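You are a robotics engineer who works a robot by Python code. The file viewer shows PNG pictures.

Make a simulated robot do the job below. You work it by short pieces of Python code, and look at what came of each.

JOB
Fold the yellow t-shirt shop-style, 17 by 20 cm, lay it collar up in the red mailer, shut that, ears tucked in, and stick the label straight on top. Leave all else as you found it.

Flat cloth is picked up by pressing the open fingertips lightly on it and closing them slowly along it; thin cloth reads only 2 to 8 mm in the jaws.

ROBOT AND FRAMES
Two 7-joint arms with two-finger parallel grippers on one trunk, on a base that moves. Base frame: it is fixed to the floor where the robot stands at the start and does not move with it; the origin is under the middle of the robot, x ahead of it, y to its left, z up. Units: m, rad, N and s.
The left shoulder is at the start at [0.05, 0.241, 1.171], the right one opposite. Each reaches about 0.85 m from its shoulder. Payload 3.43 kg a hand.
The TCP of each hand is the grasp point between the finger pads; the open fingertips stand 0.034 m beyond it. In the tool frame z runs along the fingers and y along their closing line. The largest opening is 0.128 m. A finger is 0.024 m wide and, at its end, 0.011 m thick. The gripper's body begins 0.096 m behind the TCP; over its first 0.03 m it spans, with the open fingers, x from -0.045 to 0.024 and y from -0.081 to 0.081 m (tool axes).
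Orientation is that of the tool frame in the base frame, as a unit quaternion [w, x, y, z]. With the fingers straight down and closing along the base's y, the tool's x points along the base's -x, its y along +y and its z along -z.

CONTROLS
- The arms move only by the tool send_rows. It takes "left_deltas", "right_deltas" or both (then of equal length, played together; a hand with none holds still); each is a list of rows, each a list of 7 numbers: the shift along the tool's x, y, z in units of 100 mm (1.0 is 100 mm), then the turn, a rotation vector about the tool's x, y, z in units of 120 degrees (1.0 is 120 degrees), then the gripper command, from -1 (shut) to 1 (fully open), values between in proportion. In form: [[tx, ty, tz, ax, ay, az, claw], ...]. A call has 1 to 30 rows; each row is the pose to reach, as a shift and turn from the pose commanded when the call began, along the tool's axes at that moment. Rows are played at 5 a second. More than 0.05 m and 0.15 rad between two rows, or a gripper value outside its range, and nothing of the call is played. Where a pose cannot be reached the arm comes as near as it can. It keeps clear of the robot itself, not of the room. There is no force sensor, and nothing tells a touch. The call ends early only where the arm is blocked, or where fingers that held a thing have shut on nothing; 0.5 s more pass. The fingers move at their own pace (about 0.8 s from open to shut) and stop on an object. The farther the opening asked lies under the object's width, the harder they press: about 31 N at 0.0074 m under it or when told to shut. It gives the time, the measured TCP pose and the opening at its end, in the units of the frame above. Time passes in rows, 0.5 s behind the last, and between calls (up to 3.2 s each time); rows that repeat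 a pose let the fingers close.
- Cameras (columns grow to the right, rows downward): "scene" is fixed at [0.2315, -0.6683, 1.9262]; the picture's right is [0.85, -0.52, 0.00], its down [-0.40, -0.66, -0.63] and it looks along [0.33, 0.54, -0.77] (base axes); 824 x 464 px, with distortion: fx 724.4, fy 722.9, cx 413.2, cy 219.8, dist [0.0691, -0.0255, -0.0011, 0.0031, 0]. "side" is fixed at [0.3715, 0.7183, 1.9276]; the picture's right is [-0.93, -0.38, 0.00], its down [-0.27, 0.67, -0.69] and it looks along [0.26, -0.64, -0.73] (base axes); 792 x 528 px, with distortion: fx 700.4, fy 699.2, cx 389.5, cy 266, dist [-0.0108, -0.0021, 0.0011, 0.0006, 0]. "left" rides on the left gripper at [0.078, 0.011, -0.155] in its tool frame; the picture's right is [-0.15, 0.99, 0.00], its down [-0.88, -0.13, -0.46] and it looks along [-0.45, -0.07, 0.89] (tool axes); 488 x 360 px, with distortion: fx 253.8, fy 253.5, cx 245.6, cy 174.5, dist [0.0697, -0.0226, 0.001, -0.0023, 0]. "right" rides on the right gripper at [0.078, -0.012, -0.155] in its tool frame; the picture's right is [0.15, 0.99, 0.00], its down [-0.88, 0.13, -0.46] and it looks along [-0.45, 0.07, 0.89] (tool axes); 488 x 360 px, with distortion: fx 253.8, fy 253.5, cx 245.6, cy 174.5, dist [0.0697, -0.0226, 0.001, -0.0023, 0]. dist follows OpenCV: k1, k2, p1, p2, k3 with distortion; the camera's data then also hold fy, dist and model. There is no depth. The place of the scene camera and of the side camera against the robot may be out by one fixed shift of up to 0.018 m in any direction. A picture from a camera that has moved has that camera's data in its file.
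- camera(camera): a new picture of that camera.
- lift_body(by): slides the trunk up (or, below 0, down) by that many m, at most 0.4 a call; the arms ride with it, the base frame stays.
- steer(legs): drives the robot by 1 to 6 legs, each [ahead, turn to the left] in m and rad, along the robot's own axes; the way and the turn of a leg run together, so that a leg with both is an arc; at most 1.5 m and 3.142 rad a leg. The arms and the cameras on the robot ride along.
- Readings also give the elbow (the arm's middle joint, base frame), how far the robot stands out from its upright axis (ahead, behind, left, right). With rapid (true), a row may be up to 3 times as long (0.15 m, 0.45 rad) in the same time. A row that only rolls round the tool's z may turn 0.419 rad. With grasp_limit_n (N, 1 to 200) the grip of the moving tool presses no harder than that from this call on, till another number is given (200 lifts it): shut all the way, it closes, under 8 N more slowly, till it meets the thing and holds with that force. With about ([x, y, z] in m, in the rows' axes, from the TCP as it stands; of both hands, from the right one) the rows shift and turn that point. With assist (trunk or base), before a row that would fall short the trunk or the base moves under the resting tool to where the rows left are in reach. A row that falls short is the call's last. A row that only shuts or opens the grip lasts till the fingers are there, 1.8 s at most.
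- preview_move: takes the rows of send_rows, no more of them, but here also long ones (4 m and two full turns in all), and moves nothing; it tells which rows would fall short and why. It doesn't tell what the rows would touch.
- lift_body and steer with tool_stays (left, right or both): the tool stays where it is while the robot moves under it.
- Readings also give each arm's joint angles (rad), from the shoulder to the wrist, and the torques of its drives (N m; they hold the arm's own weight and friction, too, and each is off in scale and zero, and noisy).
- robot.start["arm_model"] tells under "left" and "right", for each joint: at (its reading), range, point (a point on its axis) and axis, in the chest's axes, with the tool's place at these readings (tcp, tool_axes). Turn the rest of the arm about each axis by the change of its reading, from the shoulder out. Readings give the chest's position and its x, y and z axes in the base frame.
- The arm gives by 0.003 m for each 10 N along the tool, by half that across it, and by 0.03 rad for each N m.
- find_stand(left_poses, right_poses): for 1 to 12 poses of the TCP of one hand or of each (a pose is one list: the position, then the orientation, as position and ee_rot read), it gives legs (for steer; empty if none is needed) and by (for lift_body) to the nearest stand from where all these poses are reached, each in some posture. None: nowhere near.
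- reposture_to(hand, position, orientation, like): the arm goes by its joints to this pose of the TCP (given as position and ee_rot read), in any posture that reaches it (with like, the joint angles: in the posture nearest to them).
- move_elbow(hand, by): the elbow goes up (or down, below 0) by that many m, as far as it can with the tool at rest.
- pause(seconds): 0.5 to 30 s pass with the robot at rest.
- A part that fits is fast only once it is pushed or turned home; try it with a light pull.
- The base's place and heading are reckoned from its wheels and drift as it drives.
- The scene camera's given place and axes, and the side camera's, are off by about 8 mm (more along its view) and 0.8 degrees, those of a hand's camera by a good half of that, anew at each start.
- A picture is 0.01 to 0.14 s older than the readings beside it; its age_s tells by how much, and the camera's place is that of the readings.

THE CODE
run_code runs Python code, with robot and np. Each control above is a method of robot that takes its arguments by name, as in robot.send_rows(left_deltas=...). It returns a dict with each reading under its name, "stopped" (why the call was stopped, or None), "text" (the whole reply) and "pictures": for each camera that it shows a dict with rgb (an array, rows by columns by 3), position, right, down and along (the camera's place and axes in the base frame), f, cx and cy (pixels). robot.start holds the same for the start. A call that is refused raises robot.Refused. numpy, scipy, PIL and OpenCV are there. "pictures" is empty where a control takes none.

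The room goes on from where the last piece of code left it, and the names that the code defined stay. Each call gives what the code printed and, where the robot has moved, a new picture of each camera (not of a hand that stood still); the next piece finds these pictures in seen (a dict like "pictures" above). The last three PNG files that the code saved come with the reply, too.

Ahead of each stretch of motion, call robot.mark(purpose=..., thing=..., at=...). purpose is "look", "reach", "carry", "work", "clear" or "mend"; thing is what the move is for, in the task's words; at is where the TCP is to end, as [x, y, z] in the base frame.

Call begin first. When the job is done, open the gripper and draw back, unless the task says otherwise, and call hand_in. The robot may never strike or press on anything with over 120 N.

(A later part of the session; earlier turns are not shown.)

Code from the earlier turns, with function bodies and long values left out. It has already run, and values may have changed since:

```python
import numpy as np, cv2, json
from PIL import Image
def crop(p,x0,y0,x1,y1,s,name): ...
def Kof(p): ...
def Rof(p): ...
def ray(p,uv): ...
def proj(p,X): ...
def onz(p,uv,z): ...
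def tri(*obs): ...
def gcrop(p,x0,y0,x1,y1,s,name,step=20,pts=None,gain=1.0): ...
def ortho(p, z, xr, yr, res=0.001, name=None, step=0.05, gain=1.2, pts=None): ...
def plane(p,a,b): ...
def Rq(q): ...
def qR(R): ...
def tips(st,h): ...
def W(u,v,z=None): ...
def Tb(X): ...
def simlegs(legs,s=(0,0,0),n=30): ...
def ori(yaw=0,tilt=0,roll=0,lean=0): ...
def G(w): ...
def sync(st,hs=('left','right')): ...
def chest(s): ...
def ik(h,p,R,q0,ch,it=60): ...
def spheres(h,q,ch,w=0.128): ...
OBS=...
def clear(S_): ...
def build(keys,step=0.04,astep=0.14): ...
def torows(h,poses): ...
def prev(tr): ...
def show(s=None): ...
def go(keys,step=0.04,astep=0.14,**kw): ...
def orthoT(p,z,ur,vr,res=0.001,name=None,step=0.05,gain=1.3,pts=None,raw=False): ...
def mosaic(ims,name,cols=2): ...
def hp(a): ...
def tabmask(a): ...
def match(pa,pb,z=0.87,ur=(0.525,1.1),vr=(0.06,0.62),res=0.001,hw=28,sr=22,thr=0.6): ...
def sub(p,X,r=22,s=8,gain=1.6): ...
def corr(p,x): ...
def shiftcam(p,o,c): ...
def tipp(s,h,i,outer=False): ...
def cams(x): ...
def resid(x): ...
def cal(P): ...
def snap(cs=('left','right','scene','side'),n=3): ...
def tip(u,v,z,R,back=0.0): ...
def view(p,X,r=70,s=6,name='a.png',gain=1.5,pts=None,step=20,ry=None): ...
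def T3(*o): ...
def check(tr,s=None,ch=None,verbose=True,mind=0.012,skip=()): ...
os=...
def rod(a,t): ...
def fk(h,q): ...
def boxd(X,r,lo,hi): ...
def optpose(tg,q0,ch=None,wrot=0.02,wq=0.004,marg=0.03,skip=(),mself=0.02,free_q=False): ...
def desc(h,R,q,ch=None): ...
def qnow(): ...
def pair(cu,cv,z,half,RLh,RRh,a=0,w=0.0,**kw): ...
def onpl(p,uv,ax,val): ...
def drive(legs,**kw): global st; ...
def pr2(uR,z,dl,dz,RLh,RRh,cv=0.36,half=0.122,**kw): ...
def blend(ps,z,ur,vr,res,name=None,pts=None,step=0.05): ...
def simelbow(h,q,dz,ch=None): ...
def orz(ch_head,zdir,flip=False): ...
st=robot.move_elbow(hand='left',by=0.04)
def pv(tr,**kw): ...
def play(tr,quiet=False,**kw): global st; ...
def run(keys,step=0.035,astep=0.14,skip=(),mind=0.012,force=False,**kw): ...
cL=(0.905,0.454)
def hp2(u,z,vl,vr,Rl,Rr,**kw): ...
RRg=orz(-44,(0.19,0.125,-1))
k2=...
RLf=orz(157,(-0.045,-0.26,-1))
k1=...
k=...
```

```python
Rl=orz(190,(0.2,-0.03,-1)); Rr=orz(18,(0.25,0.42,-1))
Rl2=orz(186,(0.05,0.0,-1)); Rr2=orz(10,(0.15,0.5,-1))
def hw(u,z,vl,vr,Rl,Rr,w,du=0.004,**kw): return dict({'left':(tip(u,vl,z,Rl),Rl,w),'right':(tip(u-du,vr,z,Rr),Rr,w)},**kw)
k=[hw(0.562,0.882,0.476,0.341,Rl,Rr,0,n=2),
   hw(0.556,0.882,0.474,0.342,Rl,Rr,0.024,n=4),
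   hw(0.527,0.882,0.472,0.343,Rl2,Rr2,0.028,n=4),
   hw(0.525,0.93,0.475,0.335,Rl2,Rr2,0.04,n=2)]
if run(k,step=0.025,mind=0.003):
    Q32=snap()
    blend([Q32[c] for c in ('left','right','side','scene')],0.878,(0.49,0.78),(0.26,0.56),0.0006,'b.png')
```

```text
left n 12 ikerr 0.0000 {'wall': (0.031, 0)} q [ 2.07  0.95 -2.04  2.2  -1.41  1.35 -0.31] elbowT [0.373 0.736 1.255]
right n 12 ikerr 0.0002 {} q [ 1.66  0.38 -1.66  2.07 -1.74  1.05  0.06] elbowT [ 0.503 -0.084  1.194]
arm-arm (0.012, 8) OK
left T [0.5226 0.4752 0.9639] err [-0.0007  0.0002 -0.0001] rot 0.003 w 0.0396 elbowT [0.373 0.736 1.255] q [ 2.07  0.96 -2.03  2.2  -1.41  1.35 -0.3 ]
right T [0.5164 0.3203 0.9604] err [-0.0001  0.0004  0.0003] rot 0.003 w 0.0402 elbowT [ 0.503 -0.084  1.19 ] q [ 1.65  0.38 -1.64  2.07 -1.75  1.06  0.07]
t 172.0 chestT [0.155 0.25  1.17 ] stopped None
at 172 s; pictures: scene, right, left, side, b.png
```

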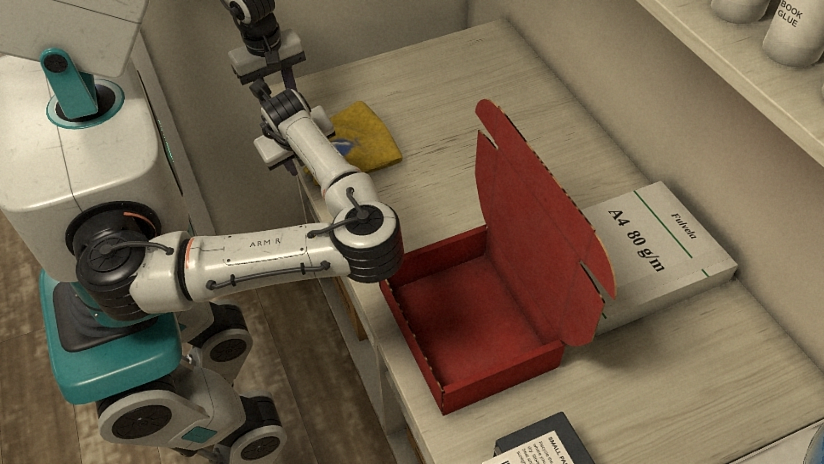

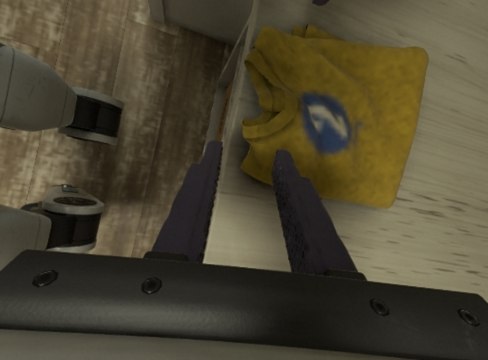

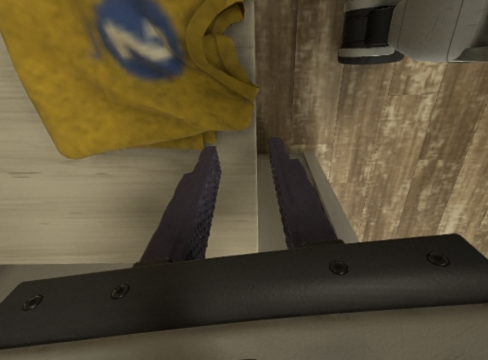

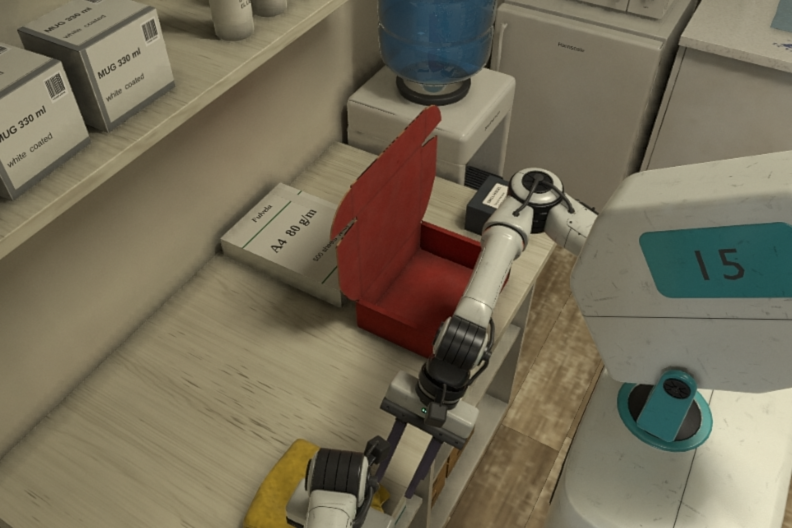

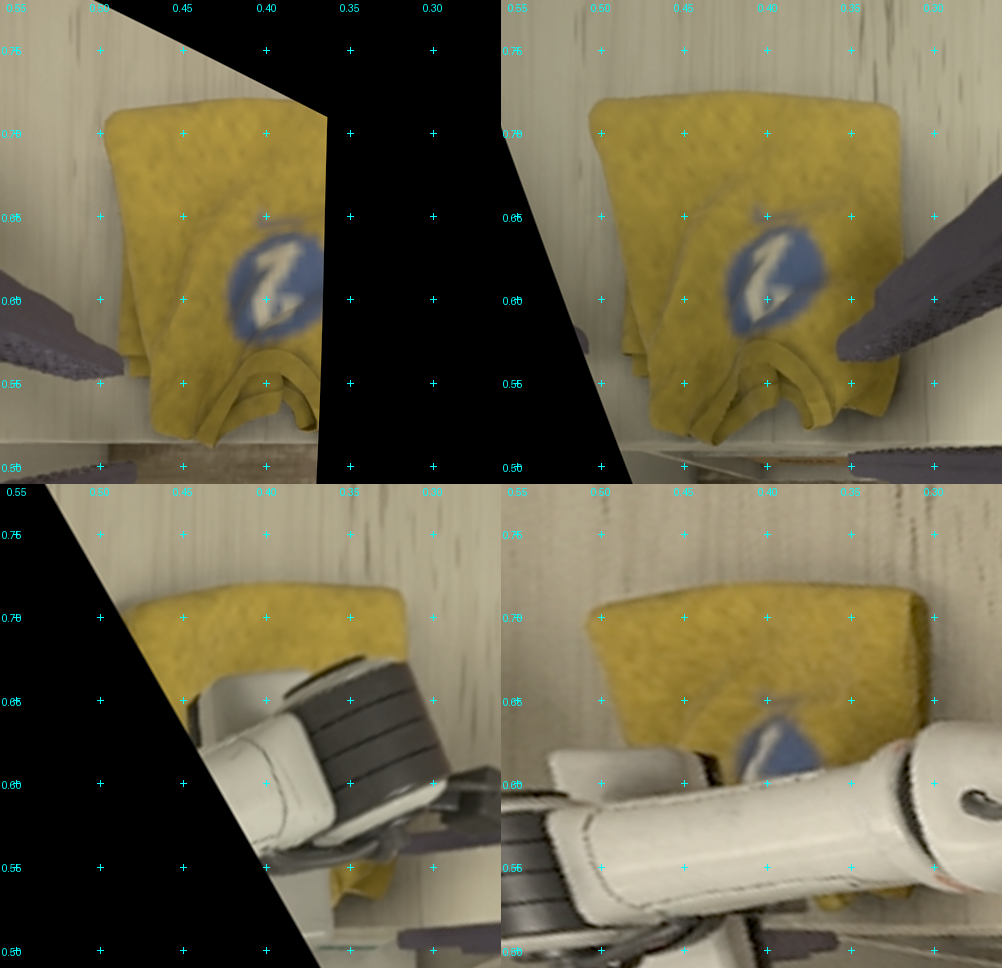

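```python
RLt=orz(120,(0.115,-0.2,-1)); RRt=orz(60,(0.115,0.2,-1))
cL=(0.574,0.480); cR=(0.578,0.327)
k=[{'left':(tip(0.55,0.488,0.92,RLt),orz(150,(0.08,-0.15,-1)),0.046),'right':(tip(0.552,0.32,0.92,RRt),orz(35,(0.13,0.4,-1)),0.038)},
   {'left':(tip(*cL,0.867,RLt,0.04),RLt,0.046),'right':(tip(*cR,0.866,RRt,0.04),RRt,0.038)}]
robot.mark(purpose='reach',thing='folded t-shirt',at=tip(*cL,0.867,RLt).tolist())
if run(k,mind=0.003):
    Q33=snap()
    blend([Q33[c] for c in ('left','right')],0.87,(0.49,0.74),(0.28,0.53),0.0004,'b.png',step=0.02)
```

```text
left n 9 ikerr 0.0000 {'wall': (0.016, 8)} q [ 1.94  1.12 -2.01  2.09 -1.45  1.18 -1.71] elbowT [0.344 0.764 1.217]
right n 9 ikerr 0.0000 {} q [ 1.71  0.2  -1.72  1.74 -1.57  1.23 -1.05] elbowT [ 0.513 -0.03   1.209]
arm-arm (0.024, 0) OK
left T [0.5651 0.4943 0.9392] err [-0.0006 -0.0001  0.0001] rot 0.003 w 0.0466 elbowT [0.343 0.763 1.218] q [ 1.95  1.12 -2.02  2.09 -1.45  1.18 -1.71]
right T [0.5697 0.3131 0.9381] err [-0.      0.0006 -0.    ] rot 0.002 w 0.0372 elbowT [ 0.513 -0.029  1.21 ] q [ 1.71  0.2  -1.73  1.74 -1.57  1.22 -1.05]
t 174.7 chestT [0.154 0.25  1.17 ] stopped None
at 175 s; pictures: scene, right, left, side, b.png
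```

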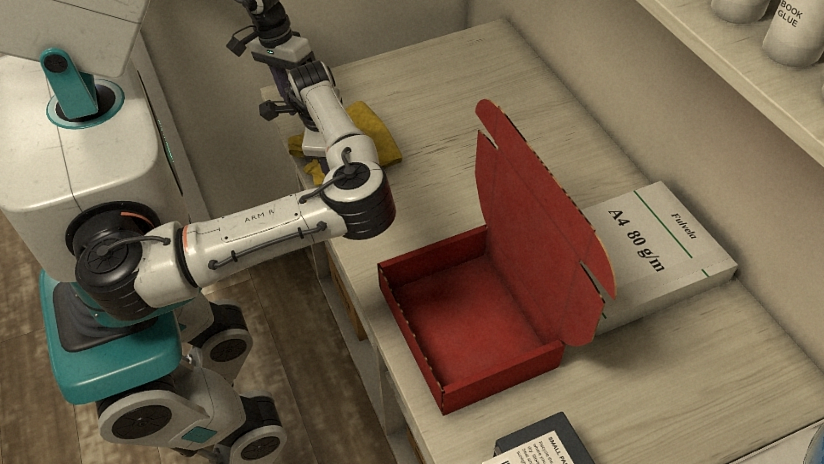

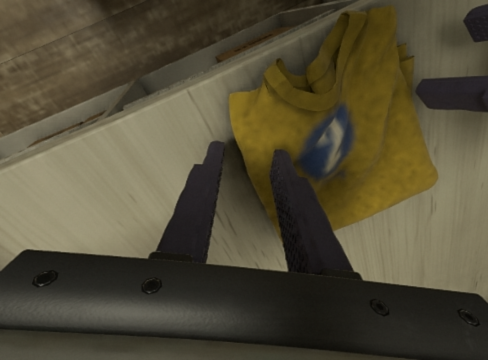

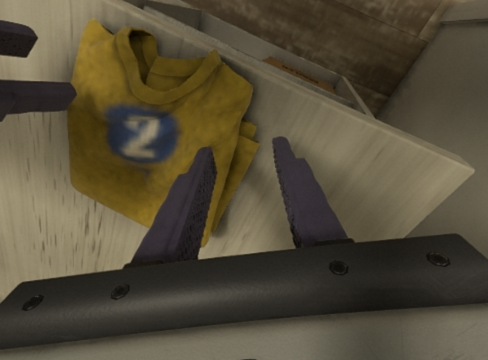

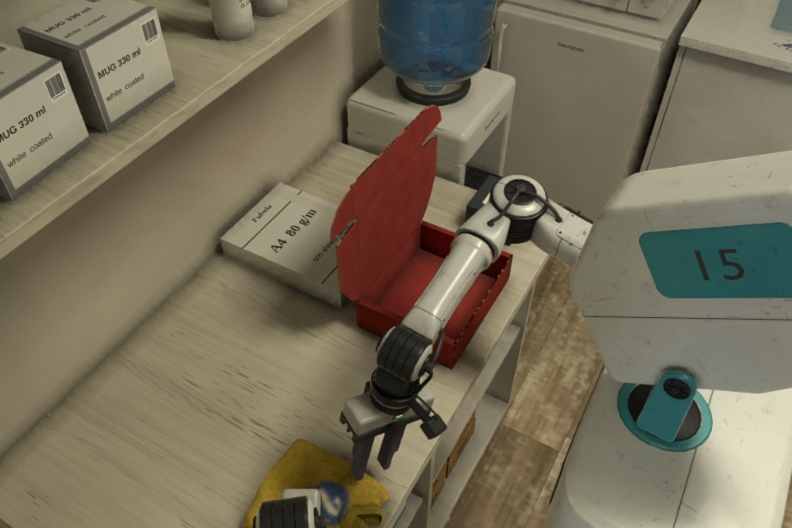

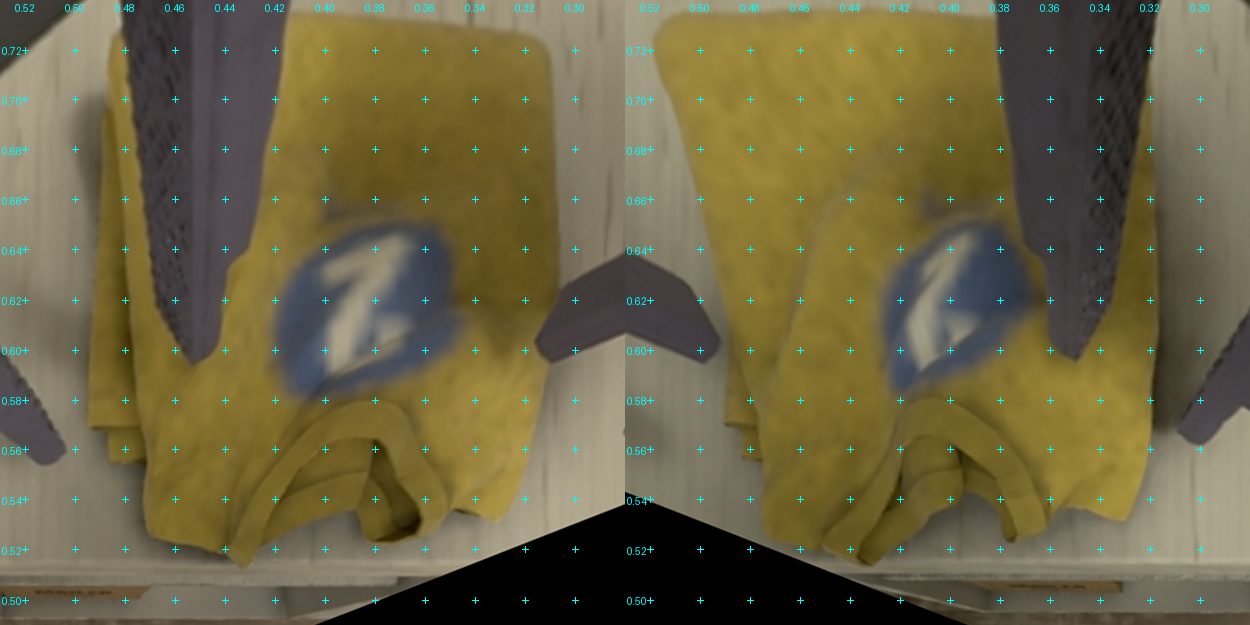

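```python
cL=(0.586,0.480); cR=(0.587,0.325)
k=[{'left':(tip(*cL,0.885,RLt),RLt,0.056),'right':(tip(*cR,0.885,RRt),RRt,0.042),'n':2},
   {'left':(tip(*cL,0.8685,RLt),RLt,0.056),'right':(tip(*cR,0.867,RRt),RRt,0.042),'n':3},
   {'left':(tip(*cL,0.8682,RLt),RLt,0.056),'right':(tip(*cR,0.8667,RRt),RRt,0.042),'n':1},
   {'left':(tip(cL[0]+0.001,cL[1]-0.003,0.8635,RLt),RLt,0.0),'right':(tip(cR[0]+0.002,cR[1]+0.004,0.8635,RRt),RRt,0.0),'n':9}]
if run(k,mind=0.003):
    Q34=snap(('left','right'))
    view(Q34['left'],W(*cL,0.86),100,3,'a.png',gain=1.8); view(Q34['right'],W(*cR,0.86),100,3,'t.png',gain=1.9)
    mosaic([Image.open('a.png'),Image.open('t.png')],'a.png'); os.remove('t.png')
```

```text
left n 15 ikerr 0.0001 {'wall': (0.022, 0)} q [ 1.85  1.03 -2.06  2.01 -1.51  1.06 -1.69] elbowT [0.369 0.75  1.209]
right n 15 ikerr 0.0001 {} q [ 1.64  0.15 -1.78  1.65 -1.63  1.17 -1.09] elbowT [ 0.517 -0.015  1.186]
arm-arm (0.056, 14) OK
left T [0.584  0.4828 0.9001] err [ 0.0008 -0.0009  0.0035] rot 0.006 w 0.0076 elbowT [0.368 0.75  1.208] q [ 1.84  1.03 -2.04  2.02 -1.52  1.07 -1.7 ]
right T [0.5856 0.3229 0.9   ] err [0.0004 0.0005 0.0034] rot 0.010 w 0.004 elbowT [ 0.517 -0.018  1.186] q [ 1.64  0.16 -1.77  1.66 -1.63  1.16 -1.09]
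t 189.2 chestT [0.154 0.249 1.17 ] stopped None
at 189 s; pictures: scene, right, left, side, a.png
```

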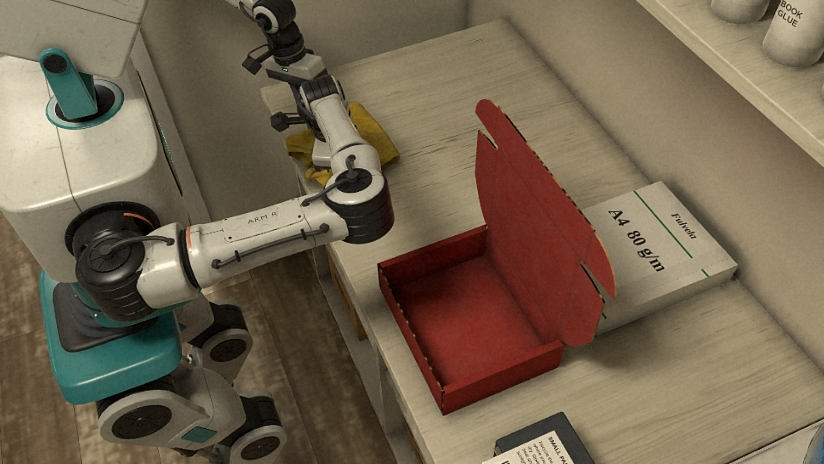

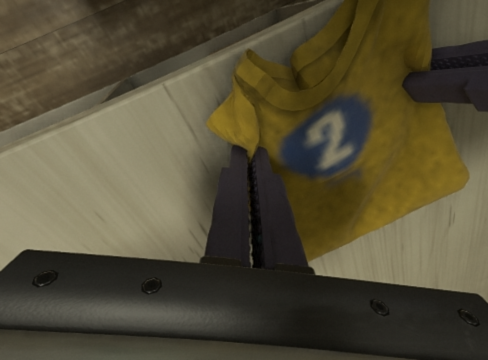

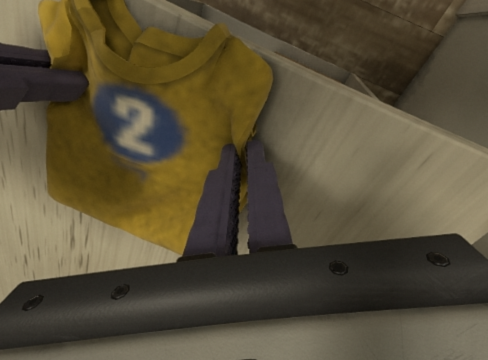

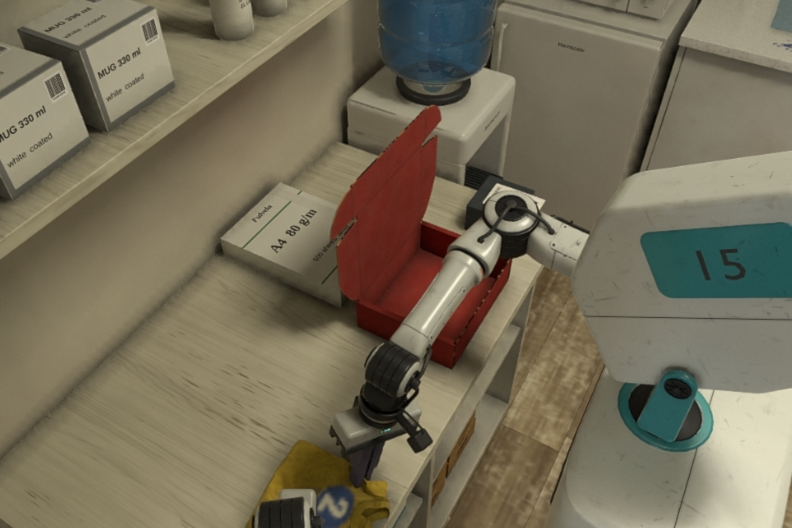

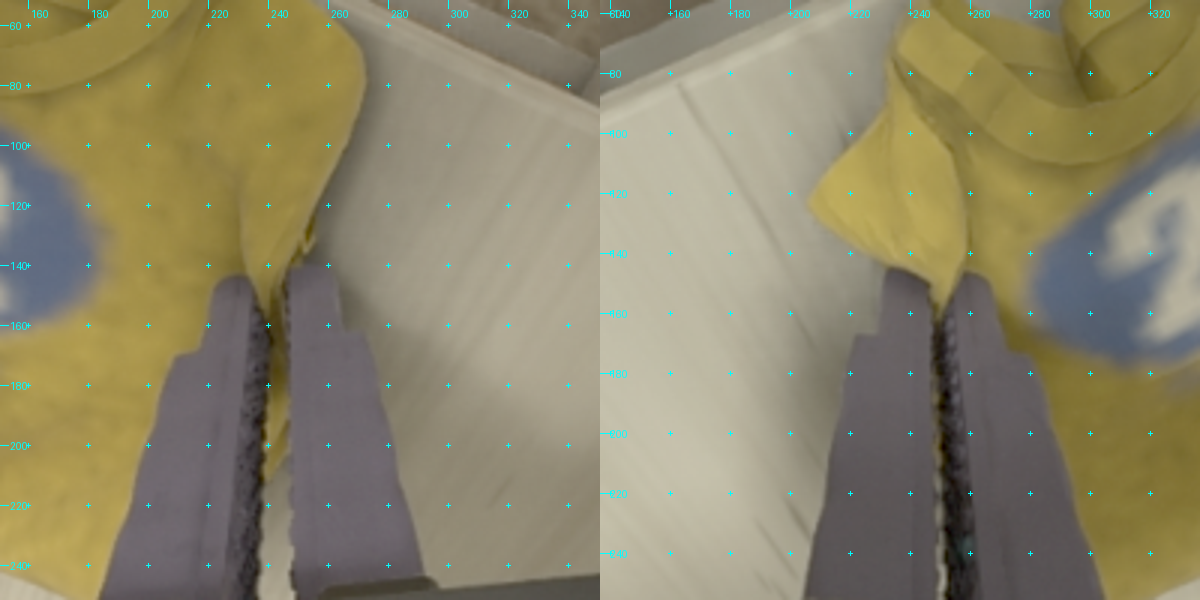

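```python
robot.mark(purpose='carry',thing='folded t-shirt',at=W(0.66,0.0,0.91).tolist())
k=[{'left':(tip(0.59,0.475,0.88,RLt),RLt,0),'right':(tip(0.592,0.33,0.88,RRt),RRt,0),'n':2},
   {'left':(tip(0.615,0.474,0.925,RLt),RLt,0),'right':(tip(0.617,0.331,0.925,RRt),RRt,0),'n':3}]
if run(k,mind=0.003):
    Q35=snap()
    gcrop(Q35['right'],150,0,488,270,3,'a.png',gain=1.9); gcrop(Q35['left'],0,0,330,270,3,'b.png',gain=1.8)
    gcrop(Q35['scene'],270,80,420,210,6,'c.png',gain=1.7)
```

```text
left n 5 ikerr 0.0001 {'wall': (0.031, 0)} q [ 1.93  0.98 -1.96  1.91 -1.37  1.2  -1.76] elbowT [0.377 0.74  1.229]
right n 5 ikerr 0.0002 {} q [ 1.72  0.14 -1.69  1.54 -1.5   1.27 -1.21] elbowT [ 0.514 -0.012  1.212]
arm-arm (0.051, 4) OK
left T [0.6109 0.4807 0.958 ] err [-0.0003  0.0001 -0.0001] rot 0.003 w 0.0064 elbowT [0.378 0.74  1.231] q [ 1.94  0.98 -1.98  1.91 -1.36  1.2  -1.76]
right T [0.6124 0.3245 0.9582] err [-0.0008  0.0001  0.0001] rot 0.004 w 0.0038 elbowT [ 0.514 -0.014  1.211] q [ 1.71  0.15 -1.68  1.55 -1.51  1.27 -1.21]
t 190.7 chestT [0.154 0.25  1.17 ] stopped None
at 191 s; pictures: scene, right, left, side, a.png, b.png, c.png
```

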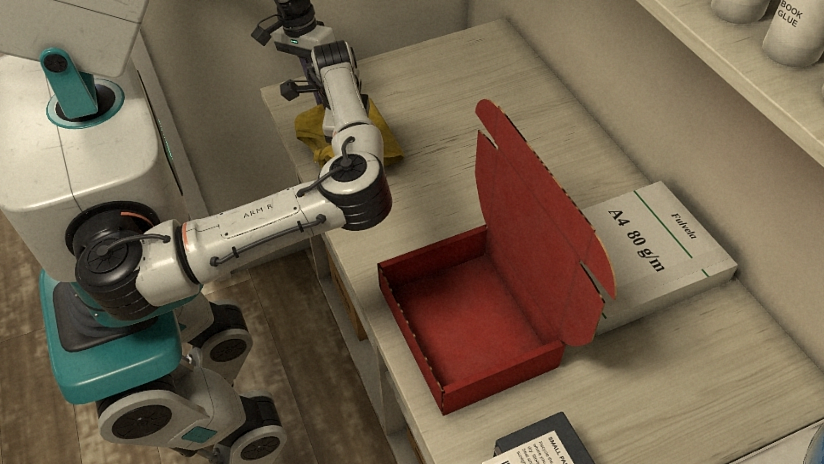

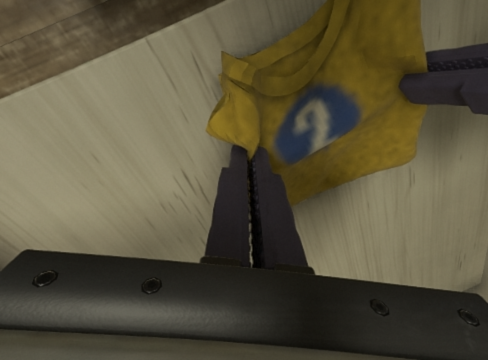

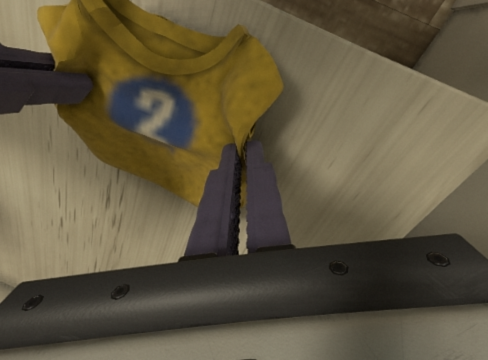

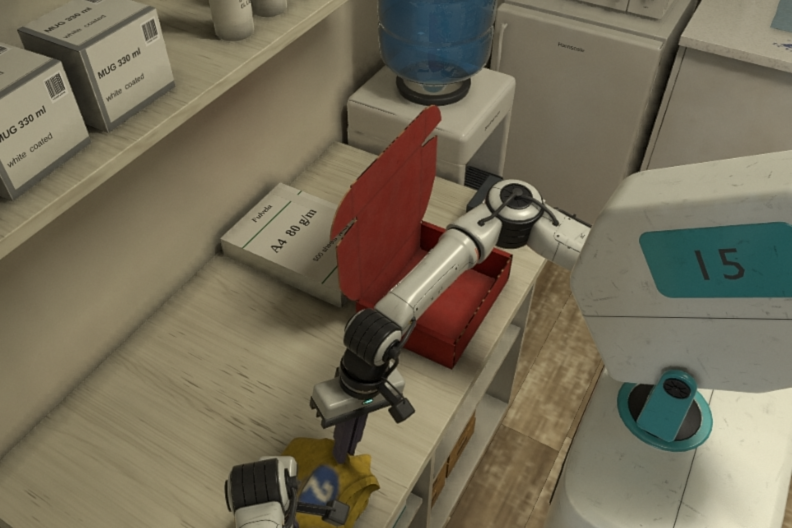

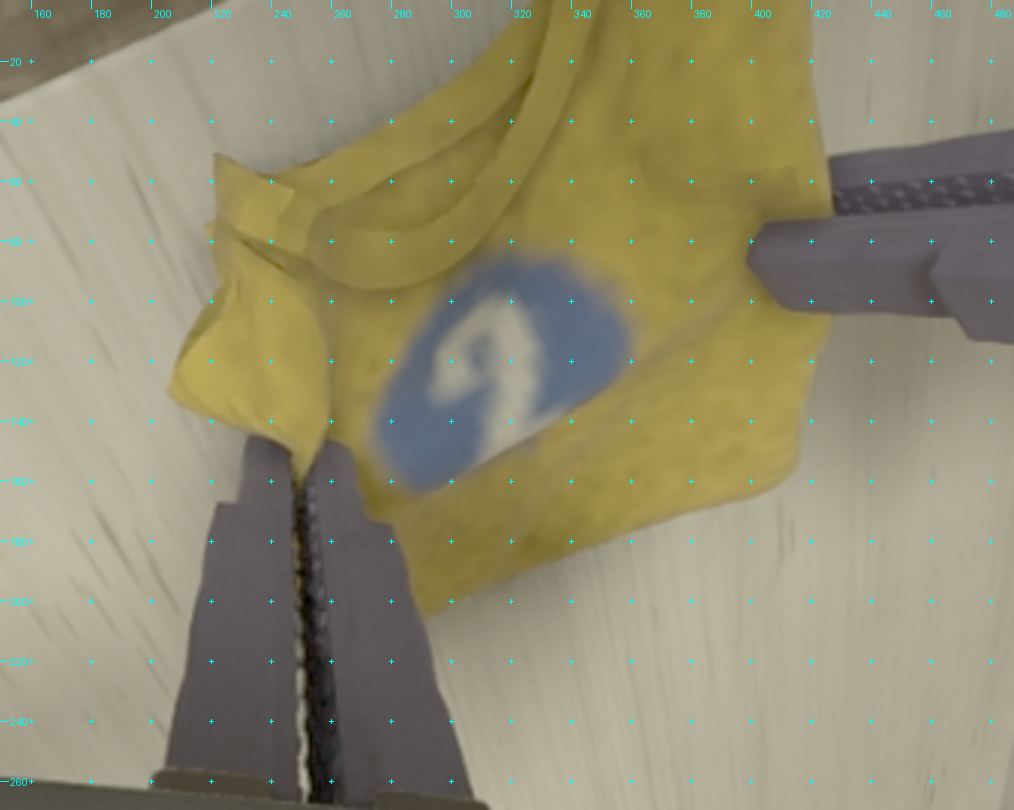

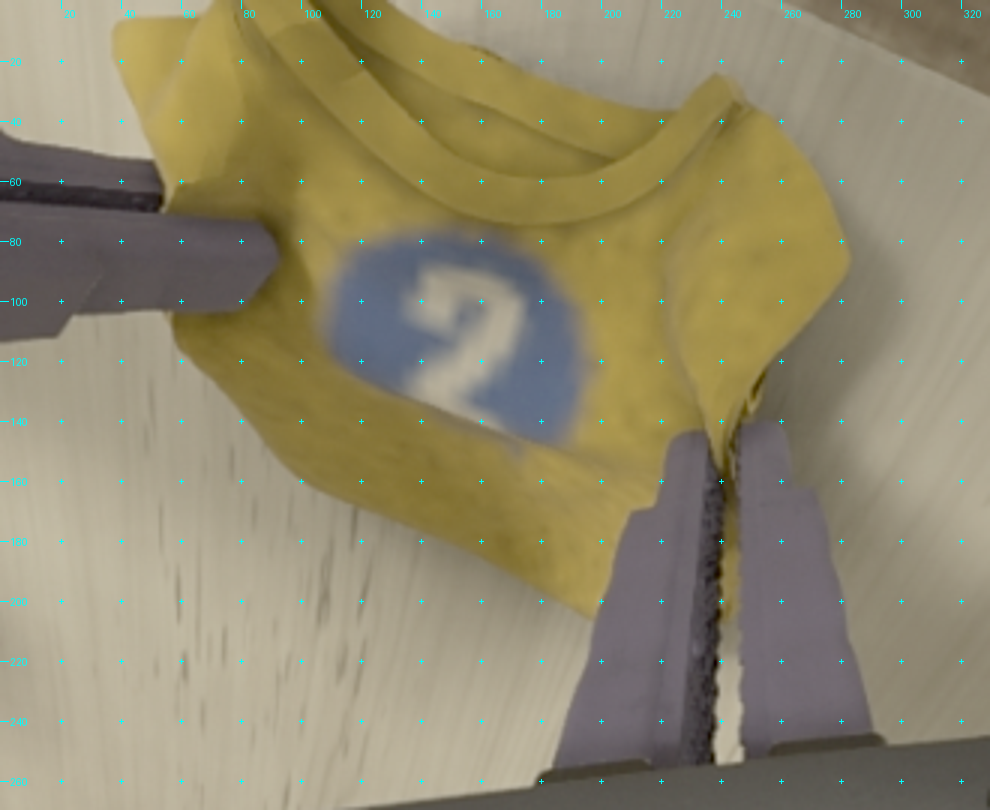

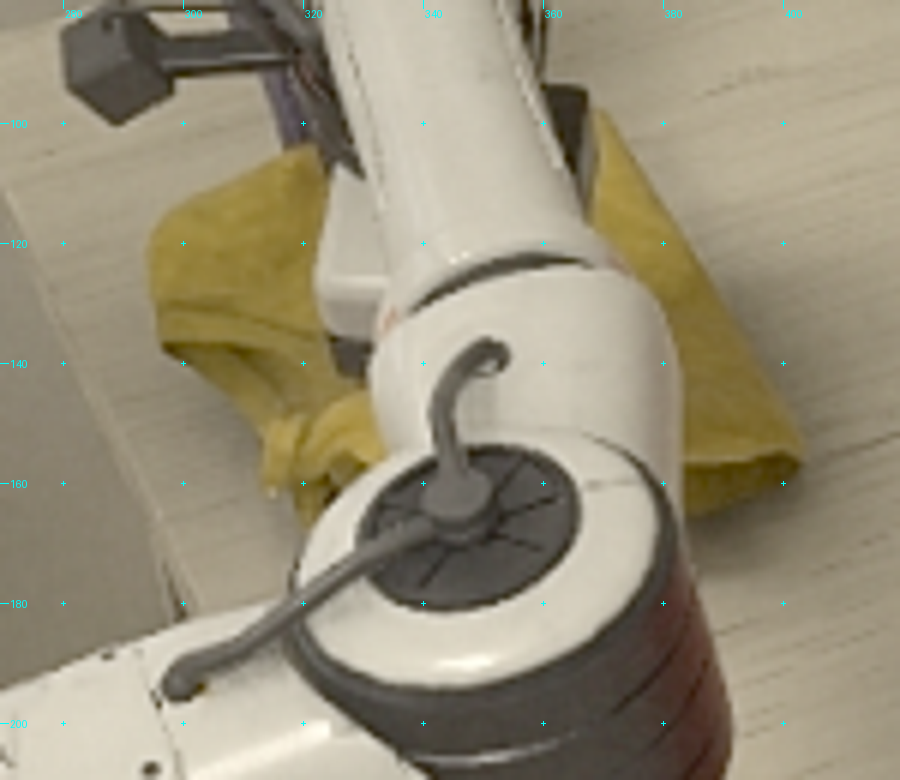

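```python
print(Tb(onz(Q35['right'],(219,75),0.866)),Tb(onz(Q35['scene'],(320,166),0.866)),Tb(onz(Q35['scene'],(385,165),0.862)),Tb(onz(Q35['scene'],(402,157),0.875)),Tb(onz(Q35['left'],(165,18),0.864)))
gcrop(Q35['side'],300,425,400,528,8,'a.png',gain=1.7,pts=[W(0.57,0.325,0.866),W(0.557,0.36,0.864)])
```

```text
[0.5627 0.3421 0.866 ] [0.5611 0.3715 0.866 ] [0.6822 0.3226 0.862 ] [0.7176 0.317  0.875 ] [0.5578 0.3631 0.864 ]
at 191 s; pictures: a.png
```

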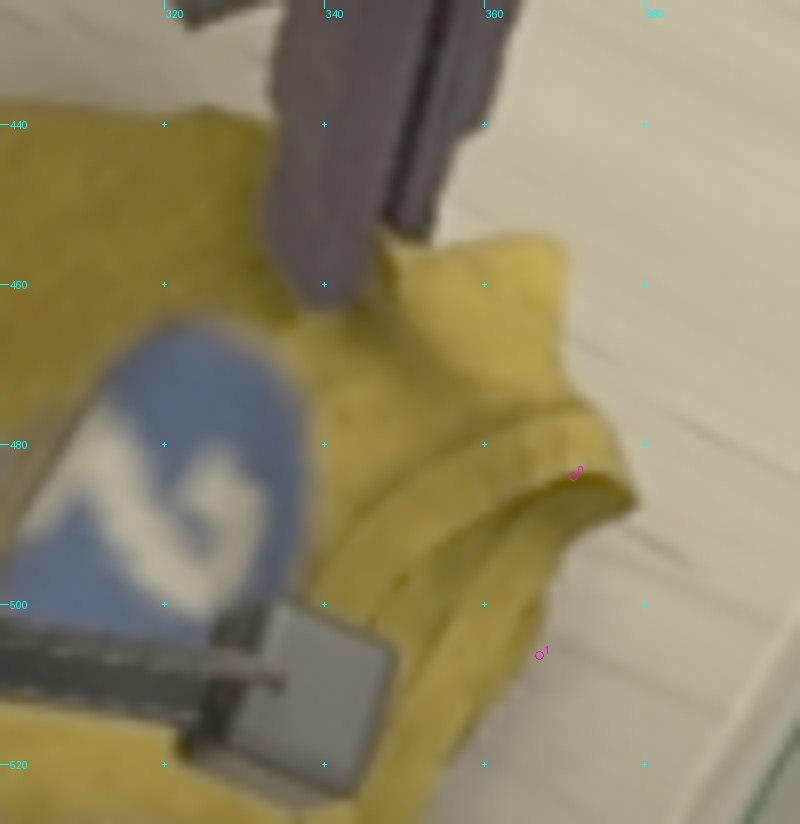

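```python
robot.mark(purpose='mend',thing='folded t-shirt: take the lower half too',at=tip(0.598,0.357,0.864,RRt).tolist())
k=[{'left':(tip(0.588,0.477,0.872,RLt),RLt,0),'right':(tip(0.591,0.337,0.880,RRt),RRt,0),'n':4},
   {'right':(tip(0.588,0.335,0.884,RRt),RRt,0.045),'n':4},
   {'right':(tip(0.589,0.337,0.90,RRt),RRt,0.062),'n':2}]
if run(k,mind=0.003):
    Q36=snap()
    blend([Q36[c] for c in ('left','right')],0.868,(0.49,0.74),(0.28,0.53),0.0004,'b.png',step=0.02)
```

```text
left n 10 ikerr 0.0000 {'wall': (0.03, 9)} q [ 1.86  1.03 -2.05  2.01 -1.5   1.08 -1.7 ] elbowT [0.368 0.75  1.212]
right n 10 ikerr 0.0001 {} q [ 1.69  0.14 -1.72  1.64 -1.57  1.23 -1.1 ] elbowT [ 0.516 -0.011  1.203]
arm-arm (0.048, 3) OK
left T [0.5842 0.4836 0.9056] err [-0.     -0.      0.0005] rot 0.004 w 0.0064 elbowT [0.368 0.75  1.21 ] q [ 1.85  1.03 -2.03  2.01 -1.5   1.09 -1.7 ]
right T [0.5849 0.3305 0.9324] err [-0.0003  0.0001 -0.0007] rot 0.005 w 0.0622 elbowT [ 0.516 -0.012  1.201] q [ 1.68  0.14 -1.72  1.64 -1.57  1.23 -1.1 ]
t 193.1 chestT [0.154 0.25  1.17 ] stopped None
at 193 s; pictures: scene, right, left, side, b.png
```

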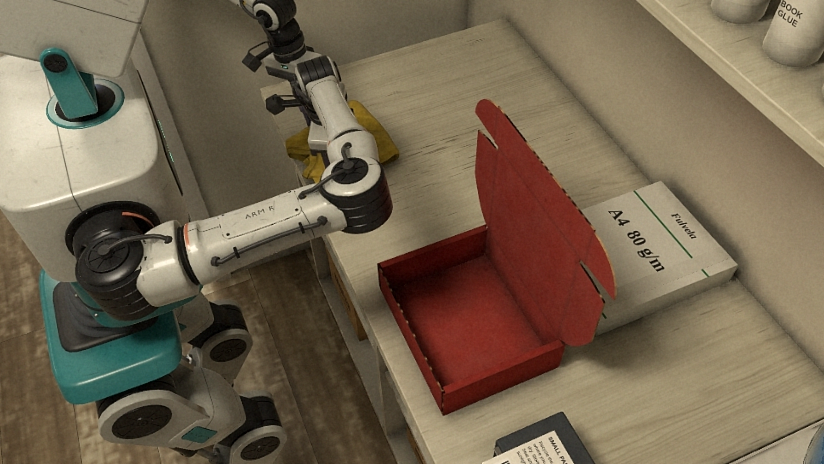

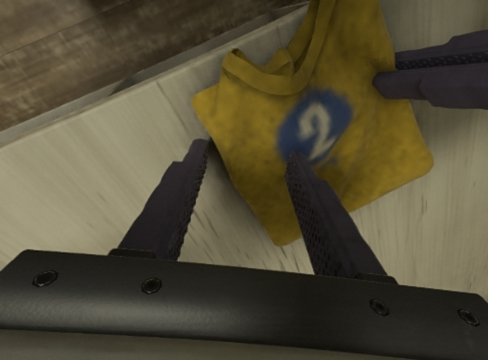

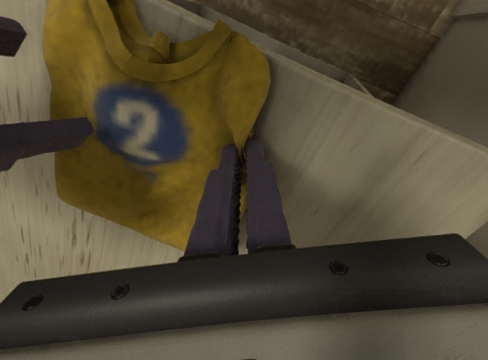

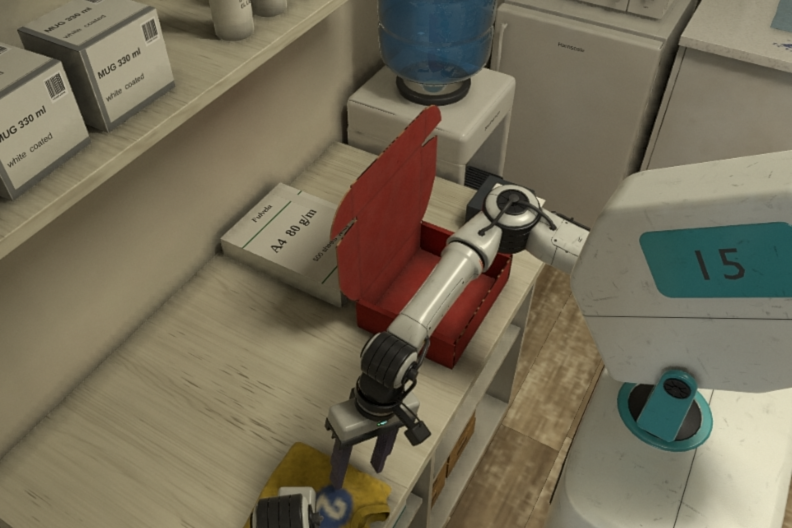

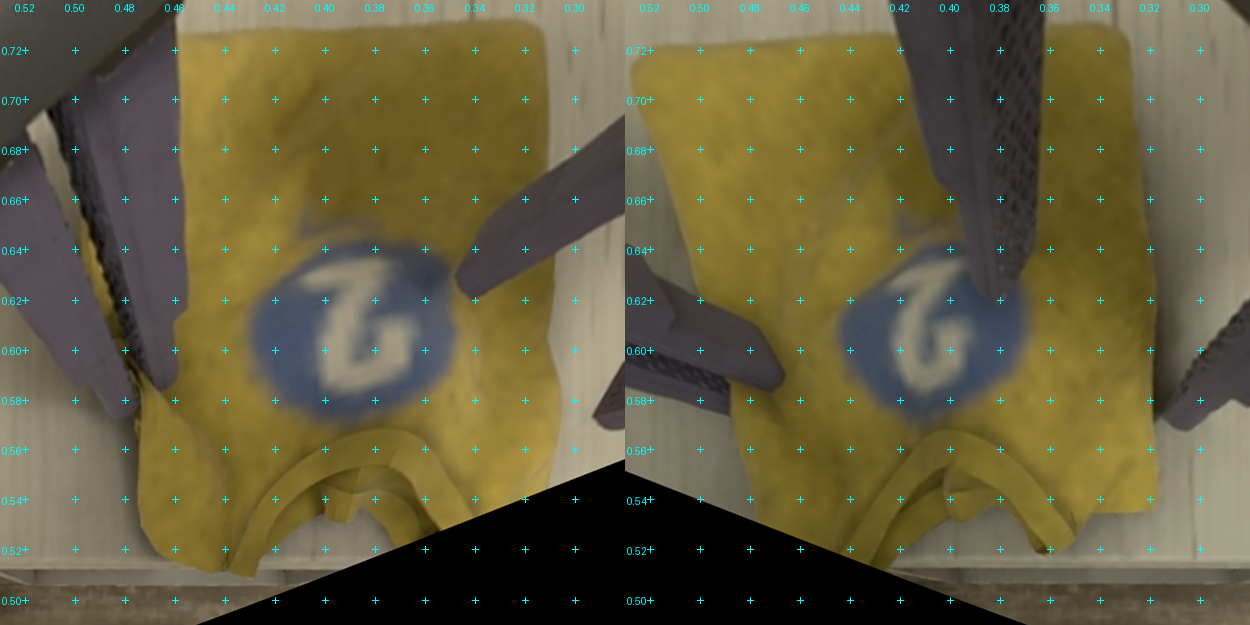

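```python
show()
P=snap(['scene','side','right','left'],2)
from PIL import Image
for c in ['right','side','left']:
    im=Image.fromarray(np.clip(P[c]['rgb'],0,255).astype(np.uint8))
    im=im.resize((im.width*2,im.height*2),Image.LANCZOS); im.save(f'{c}.png')
import inspect
print(OBS)
```

```text
left T [0.5842 0.4836 0.9056] err [-0.     -0.      0.0005] rot 0.004 w 0.0064 elbowT [0.368 0.75  1.21 ] q [ 1.85  1.03 -2.03  2.01 -1.5   1.09 -1.7 ]
right T [0.5849 0.3305 0.9324] err [-0.0003  0.0001 -0.0007] rot 0.005 w 0.0622 elbowT [ 0.516 -0.012  1.201] q [ 1.68  0.14 -1.72  1.64 -1.57  1.23 -1.1 ]
t 193.1 chestT [0.154 0.25  1.17 ] stopped None
{'lid': ((0.752, -0.275, 0.93), (0.77, 0.112, 1.215)), 'wall': ((0.26, 0.84, 0), (1.3, 1, 3)), 'shelf': ((0.895, -1, 1.32), (1.2, 1, 1.7)), 'back': ((1.11, -1, 0), (1.3, 1, 3)), 'table': ((0.51, -0.45, 0), (1.12, 0.65, 0.87)), 'box': ((0.55, -0.21, 0.86), (0.76, 0.055, 0.945))}
at 193 s; pictures: right.png, side.png, left.png
```

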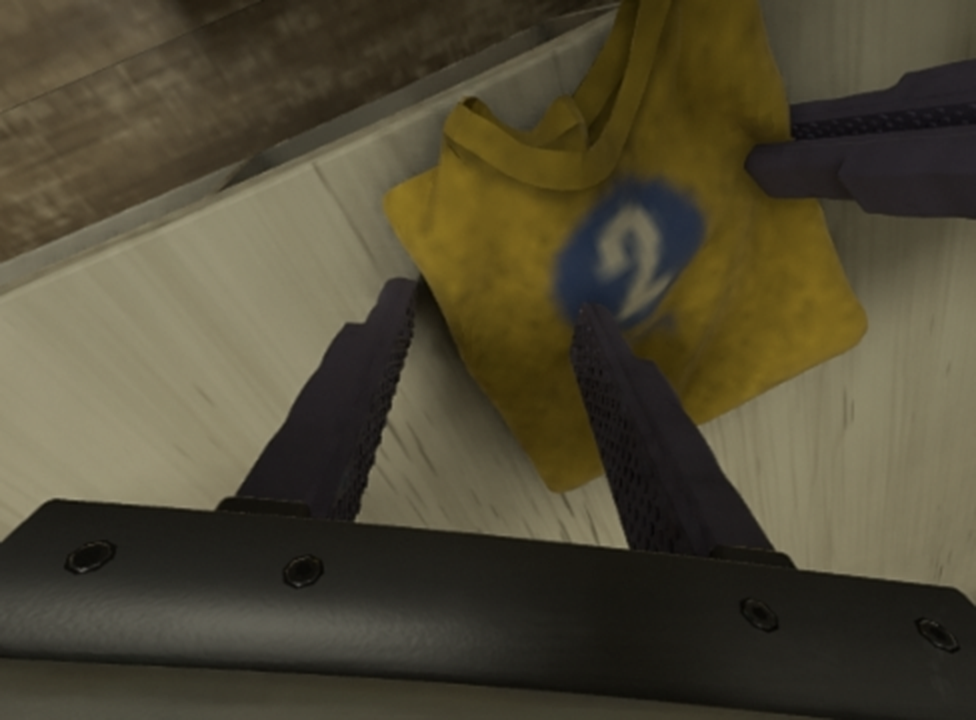

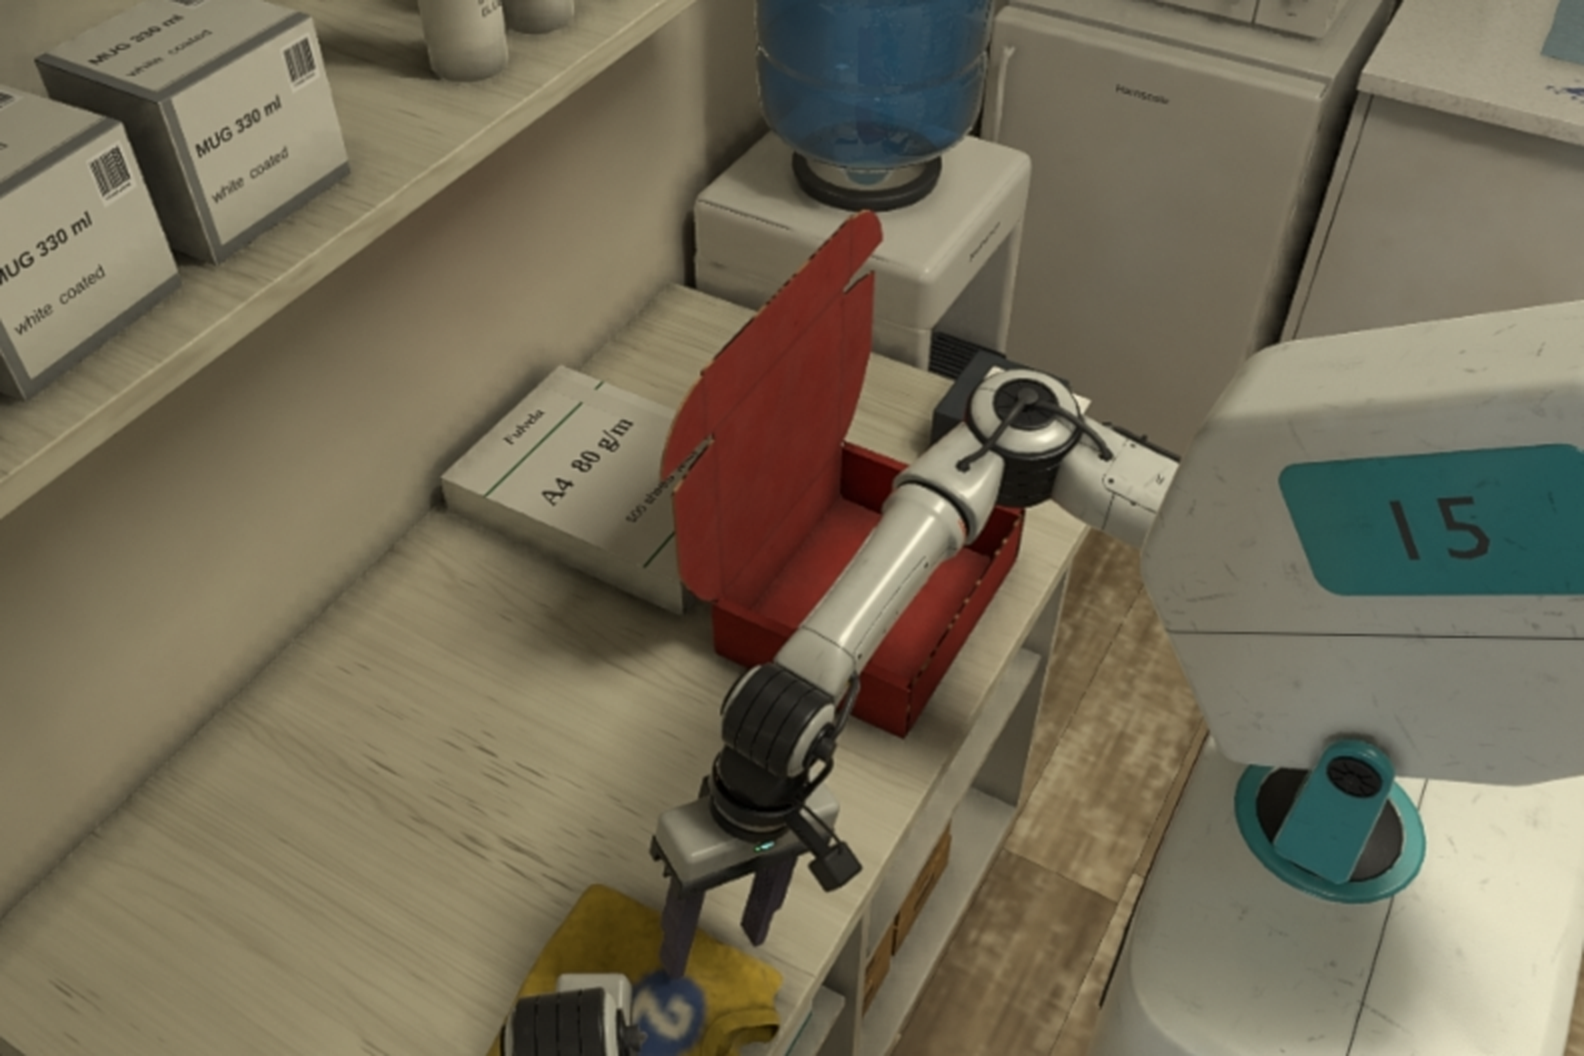

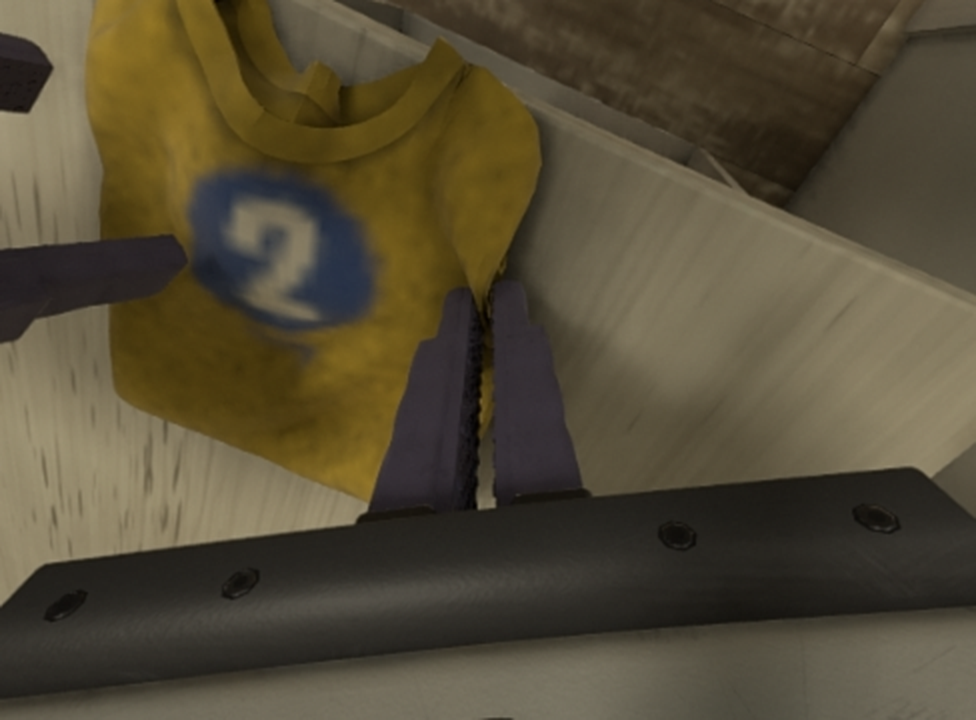

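```python
robot.mark(purpose='mend',thing='yellow t-shirt',at=[float(x) for x in tip(0.598,0.357,0.8635,RRt)])
keys=[{'right':(tip(0.589,0.338,0.878,RRt),RRt,0.066),'n':1},
      {'right':(tip(0.589,0.338,0.8697,RRt),RRt,0.066),'n':2},
      {'right':(tip(0.5985,0.3575,0.8640,RRt),RRt,0.012),'n':7},
      {'right':(tip(0.5985,0.3575,0.8635,RRt),RRt,0.0),'n':1}]
run(keys,skip=('table',))
```

```text
right n 11 ikerr 0.0000 {} q [ 1.62  0.06 -1.76  1.53 -1.62  1.18 -1.12] elbowT [0.518 0.013 1.18 ]
arm-arm (0.028, 10) OK
left T [0.5837 0.4833 0.9058] err [-0.0005 -0.0003  0.0007] rot 0.004 w 0.0064 elbowT [0.368 0.75  1.21 ] q [ 1.85  1.03 -2.03  2.01 -1.5   1.09 -1.7 ]
right T [0.5949 0.3511 0.9009] err [0.0002 0.0003 0.0043] rot 0.007 w 0.0088 elbowT [0.518 0.013 1.181] q [ 1.62  0.07 -1.75  1.53 -1.62  1.18 -1.13]
t 195.8 chestT [0.154 0.249 1.17 ] stopped None
at 196 s; pictures: scene, right, side
```

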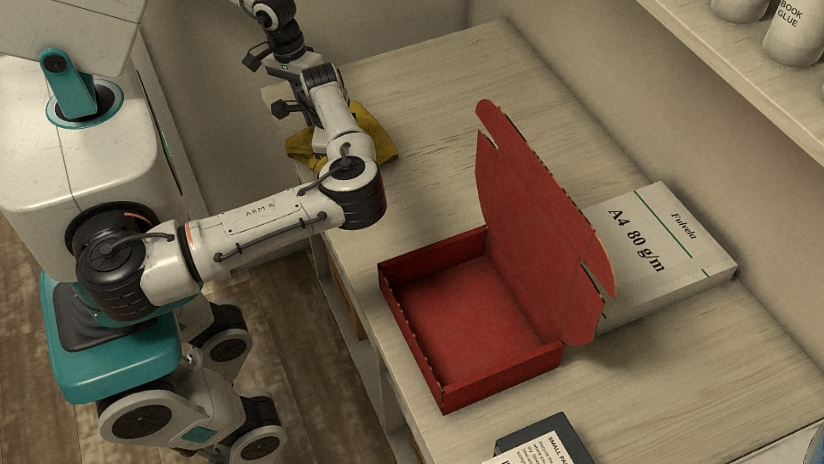

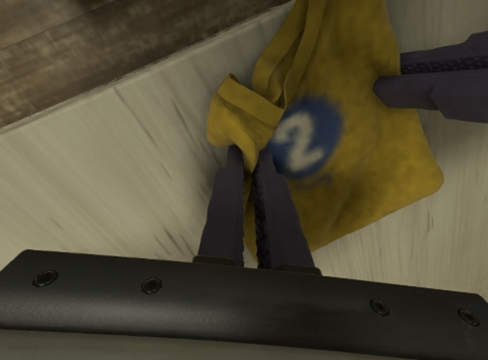

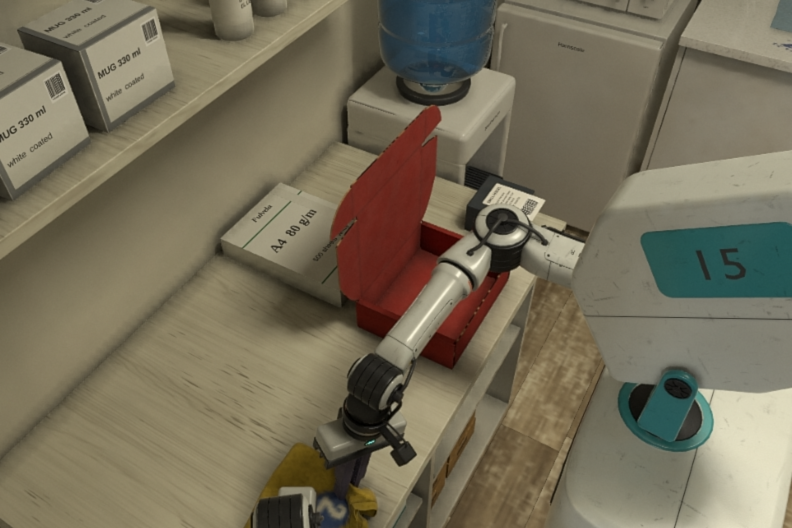

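```python
P=snap(['scene','side','right','left'],3)
for c in ['right','left']:
    im=Image.fromarray(np.clip(P[c]['rgb']*1.3,0,255).astype(np.uint8))
    im=im.resize((im.width*2,im.height*2),Image.LANCZOS); im.save(f'{c}.png')
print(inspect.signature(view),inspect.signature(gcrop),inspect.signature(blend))
blend([P['right'],P['left']],0.866,(0.48,0.76),(0.28,0.54),0.0006,'b.png',step=0.02)
```

```text
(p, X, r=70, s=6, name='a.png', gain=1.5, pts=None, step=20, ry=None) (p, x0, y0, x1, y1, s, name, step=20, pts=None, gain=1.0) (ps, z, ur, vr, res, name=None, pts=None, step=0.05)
at 196 s; pictures: right.png, left.png, b.png
```

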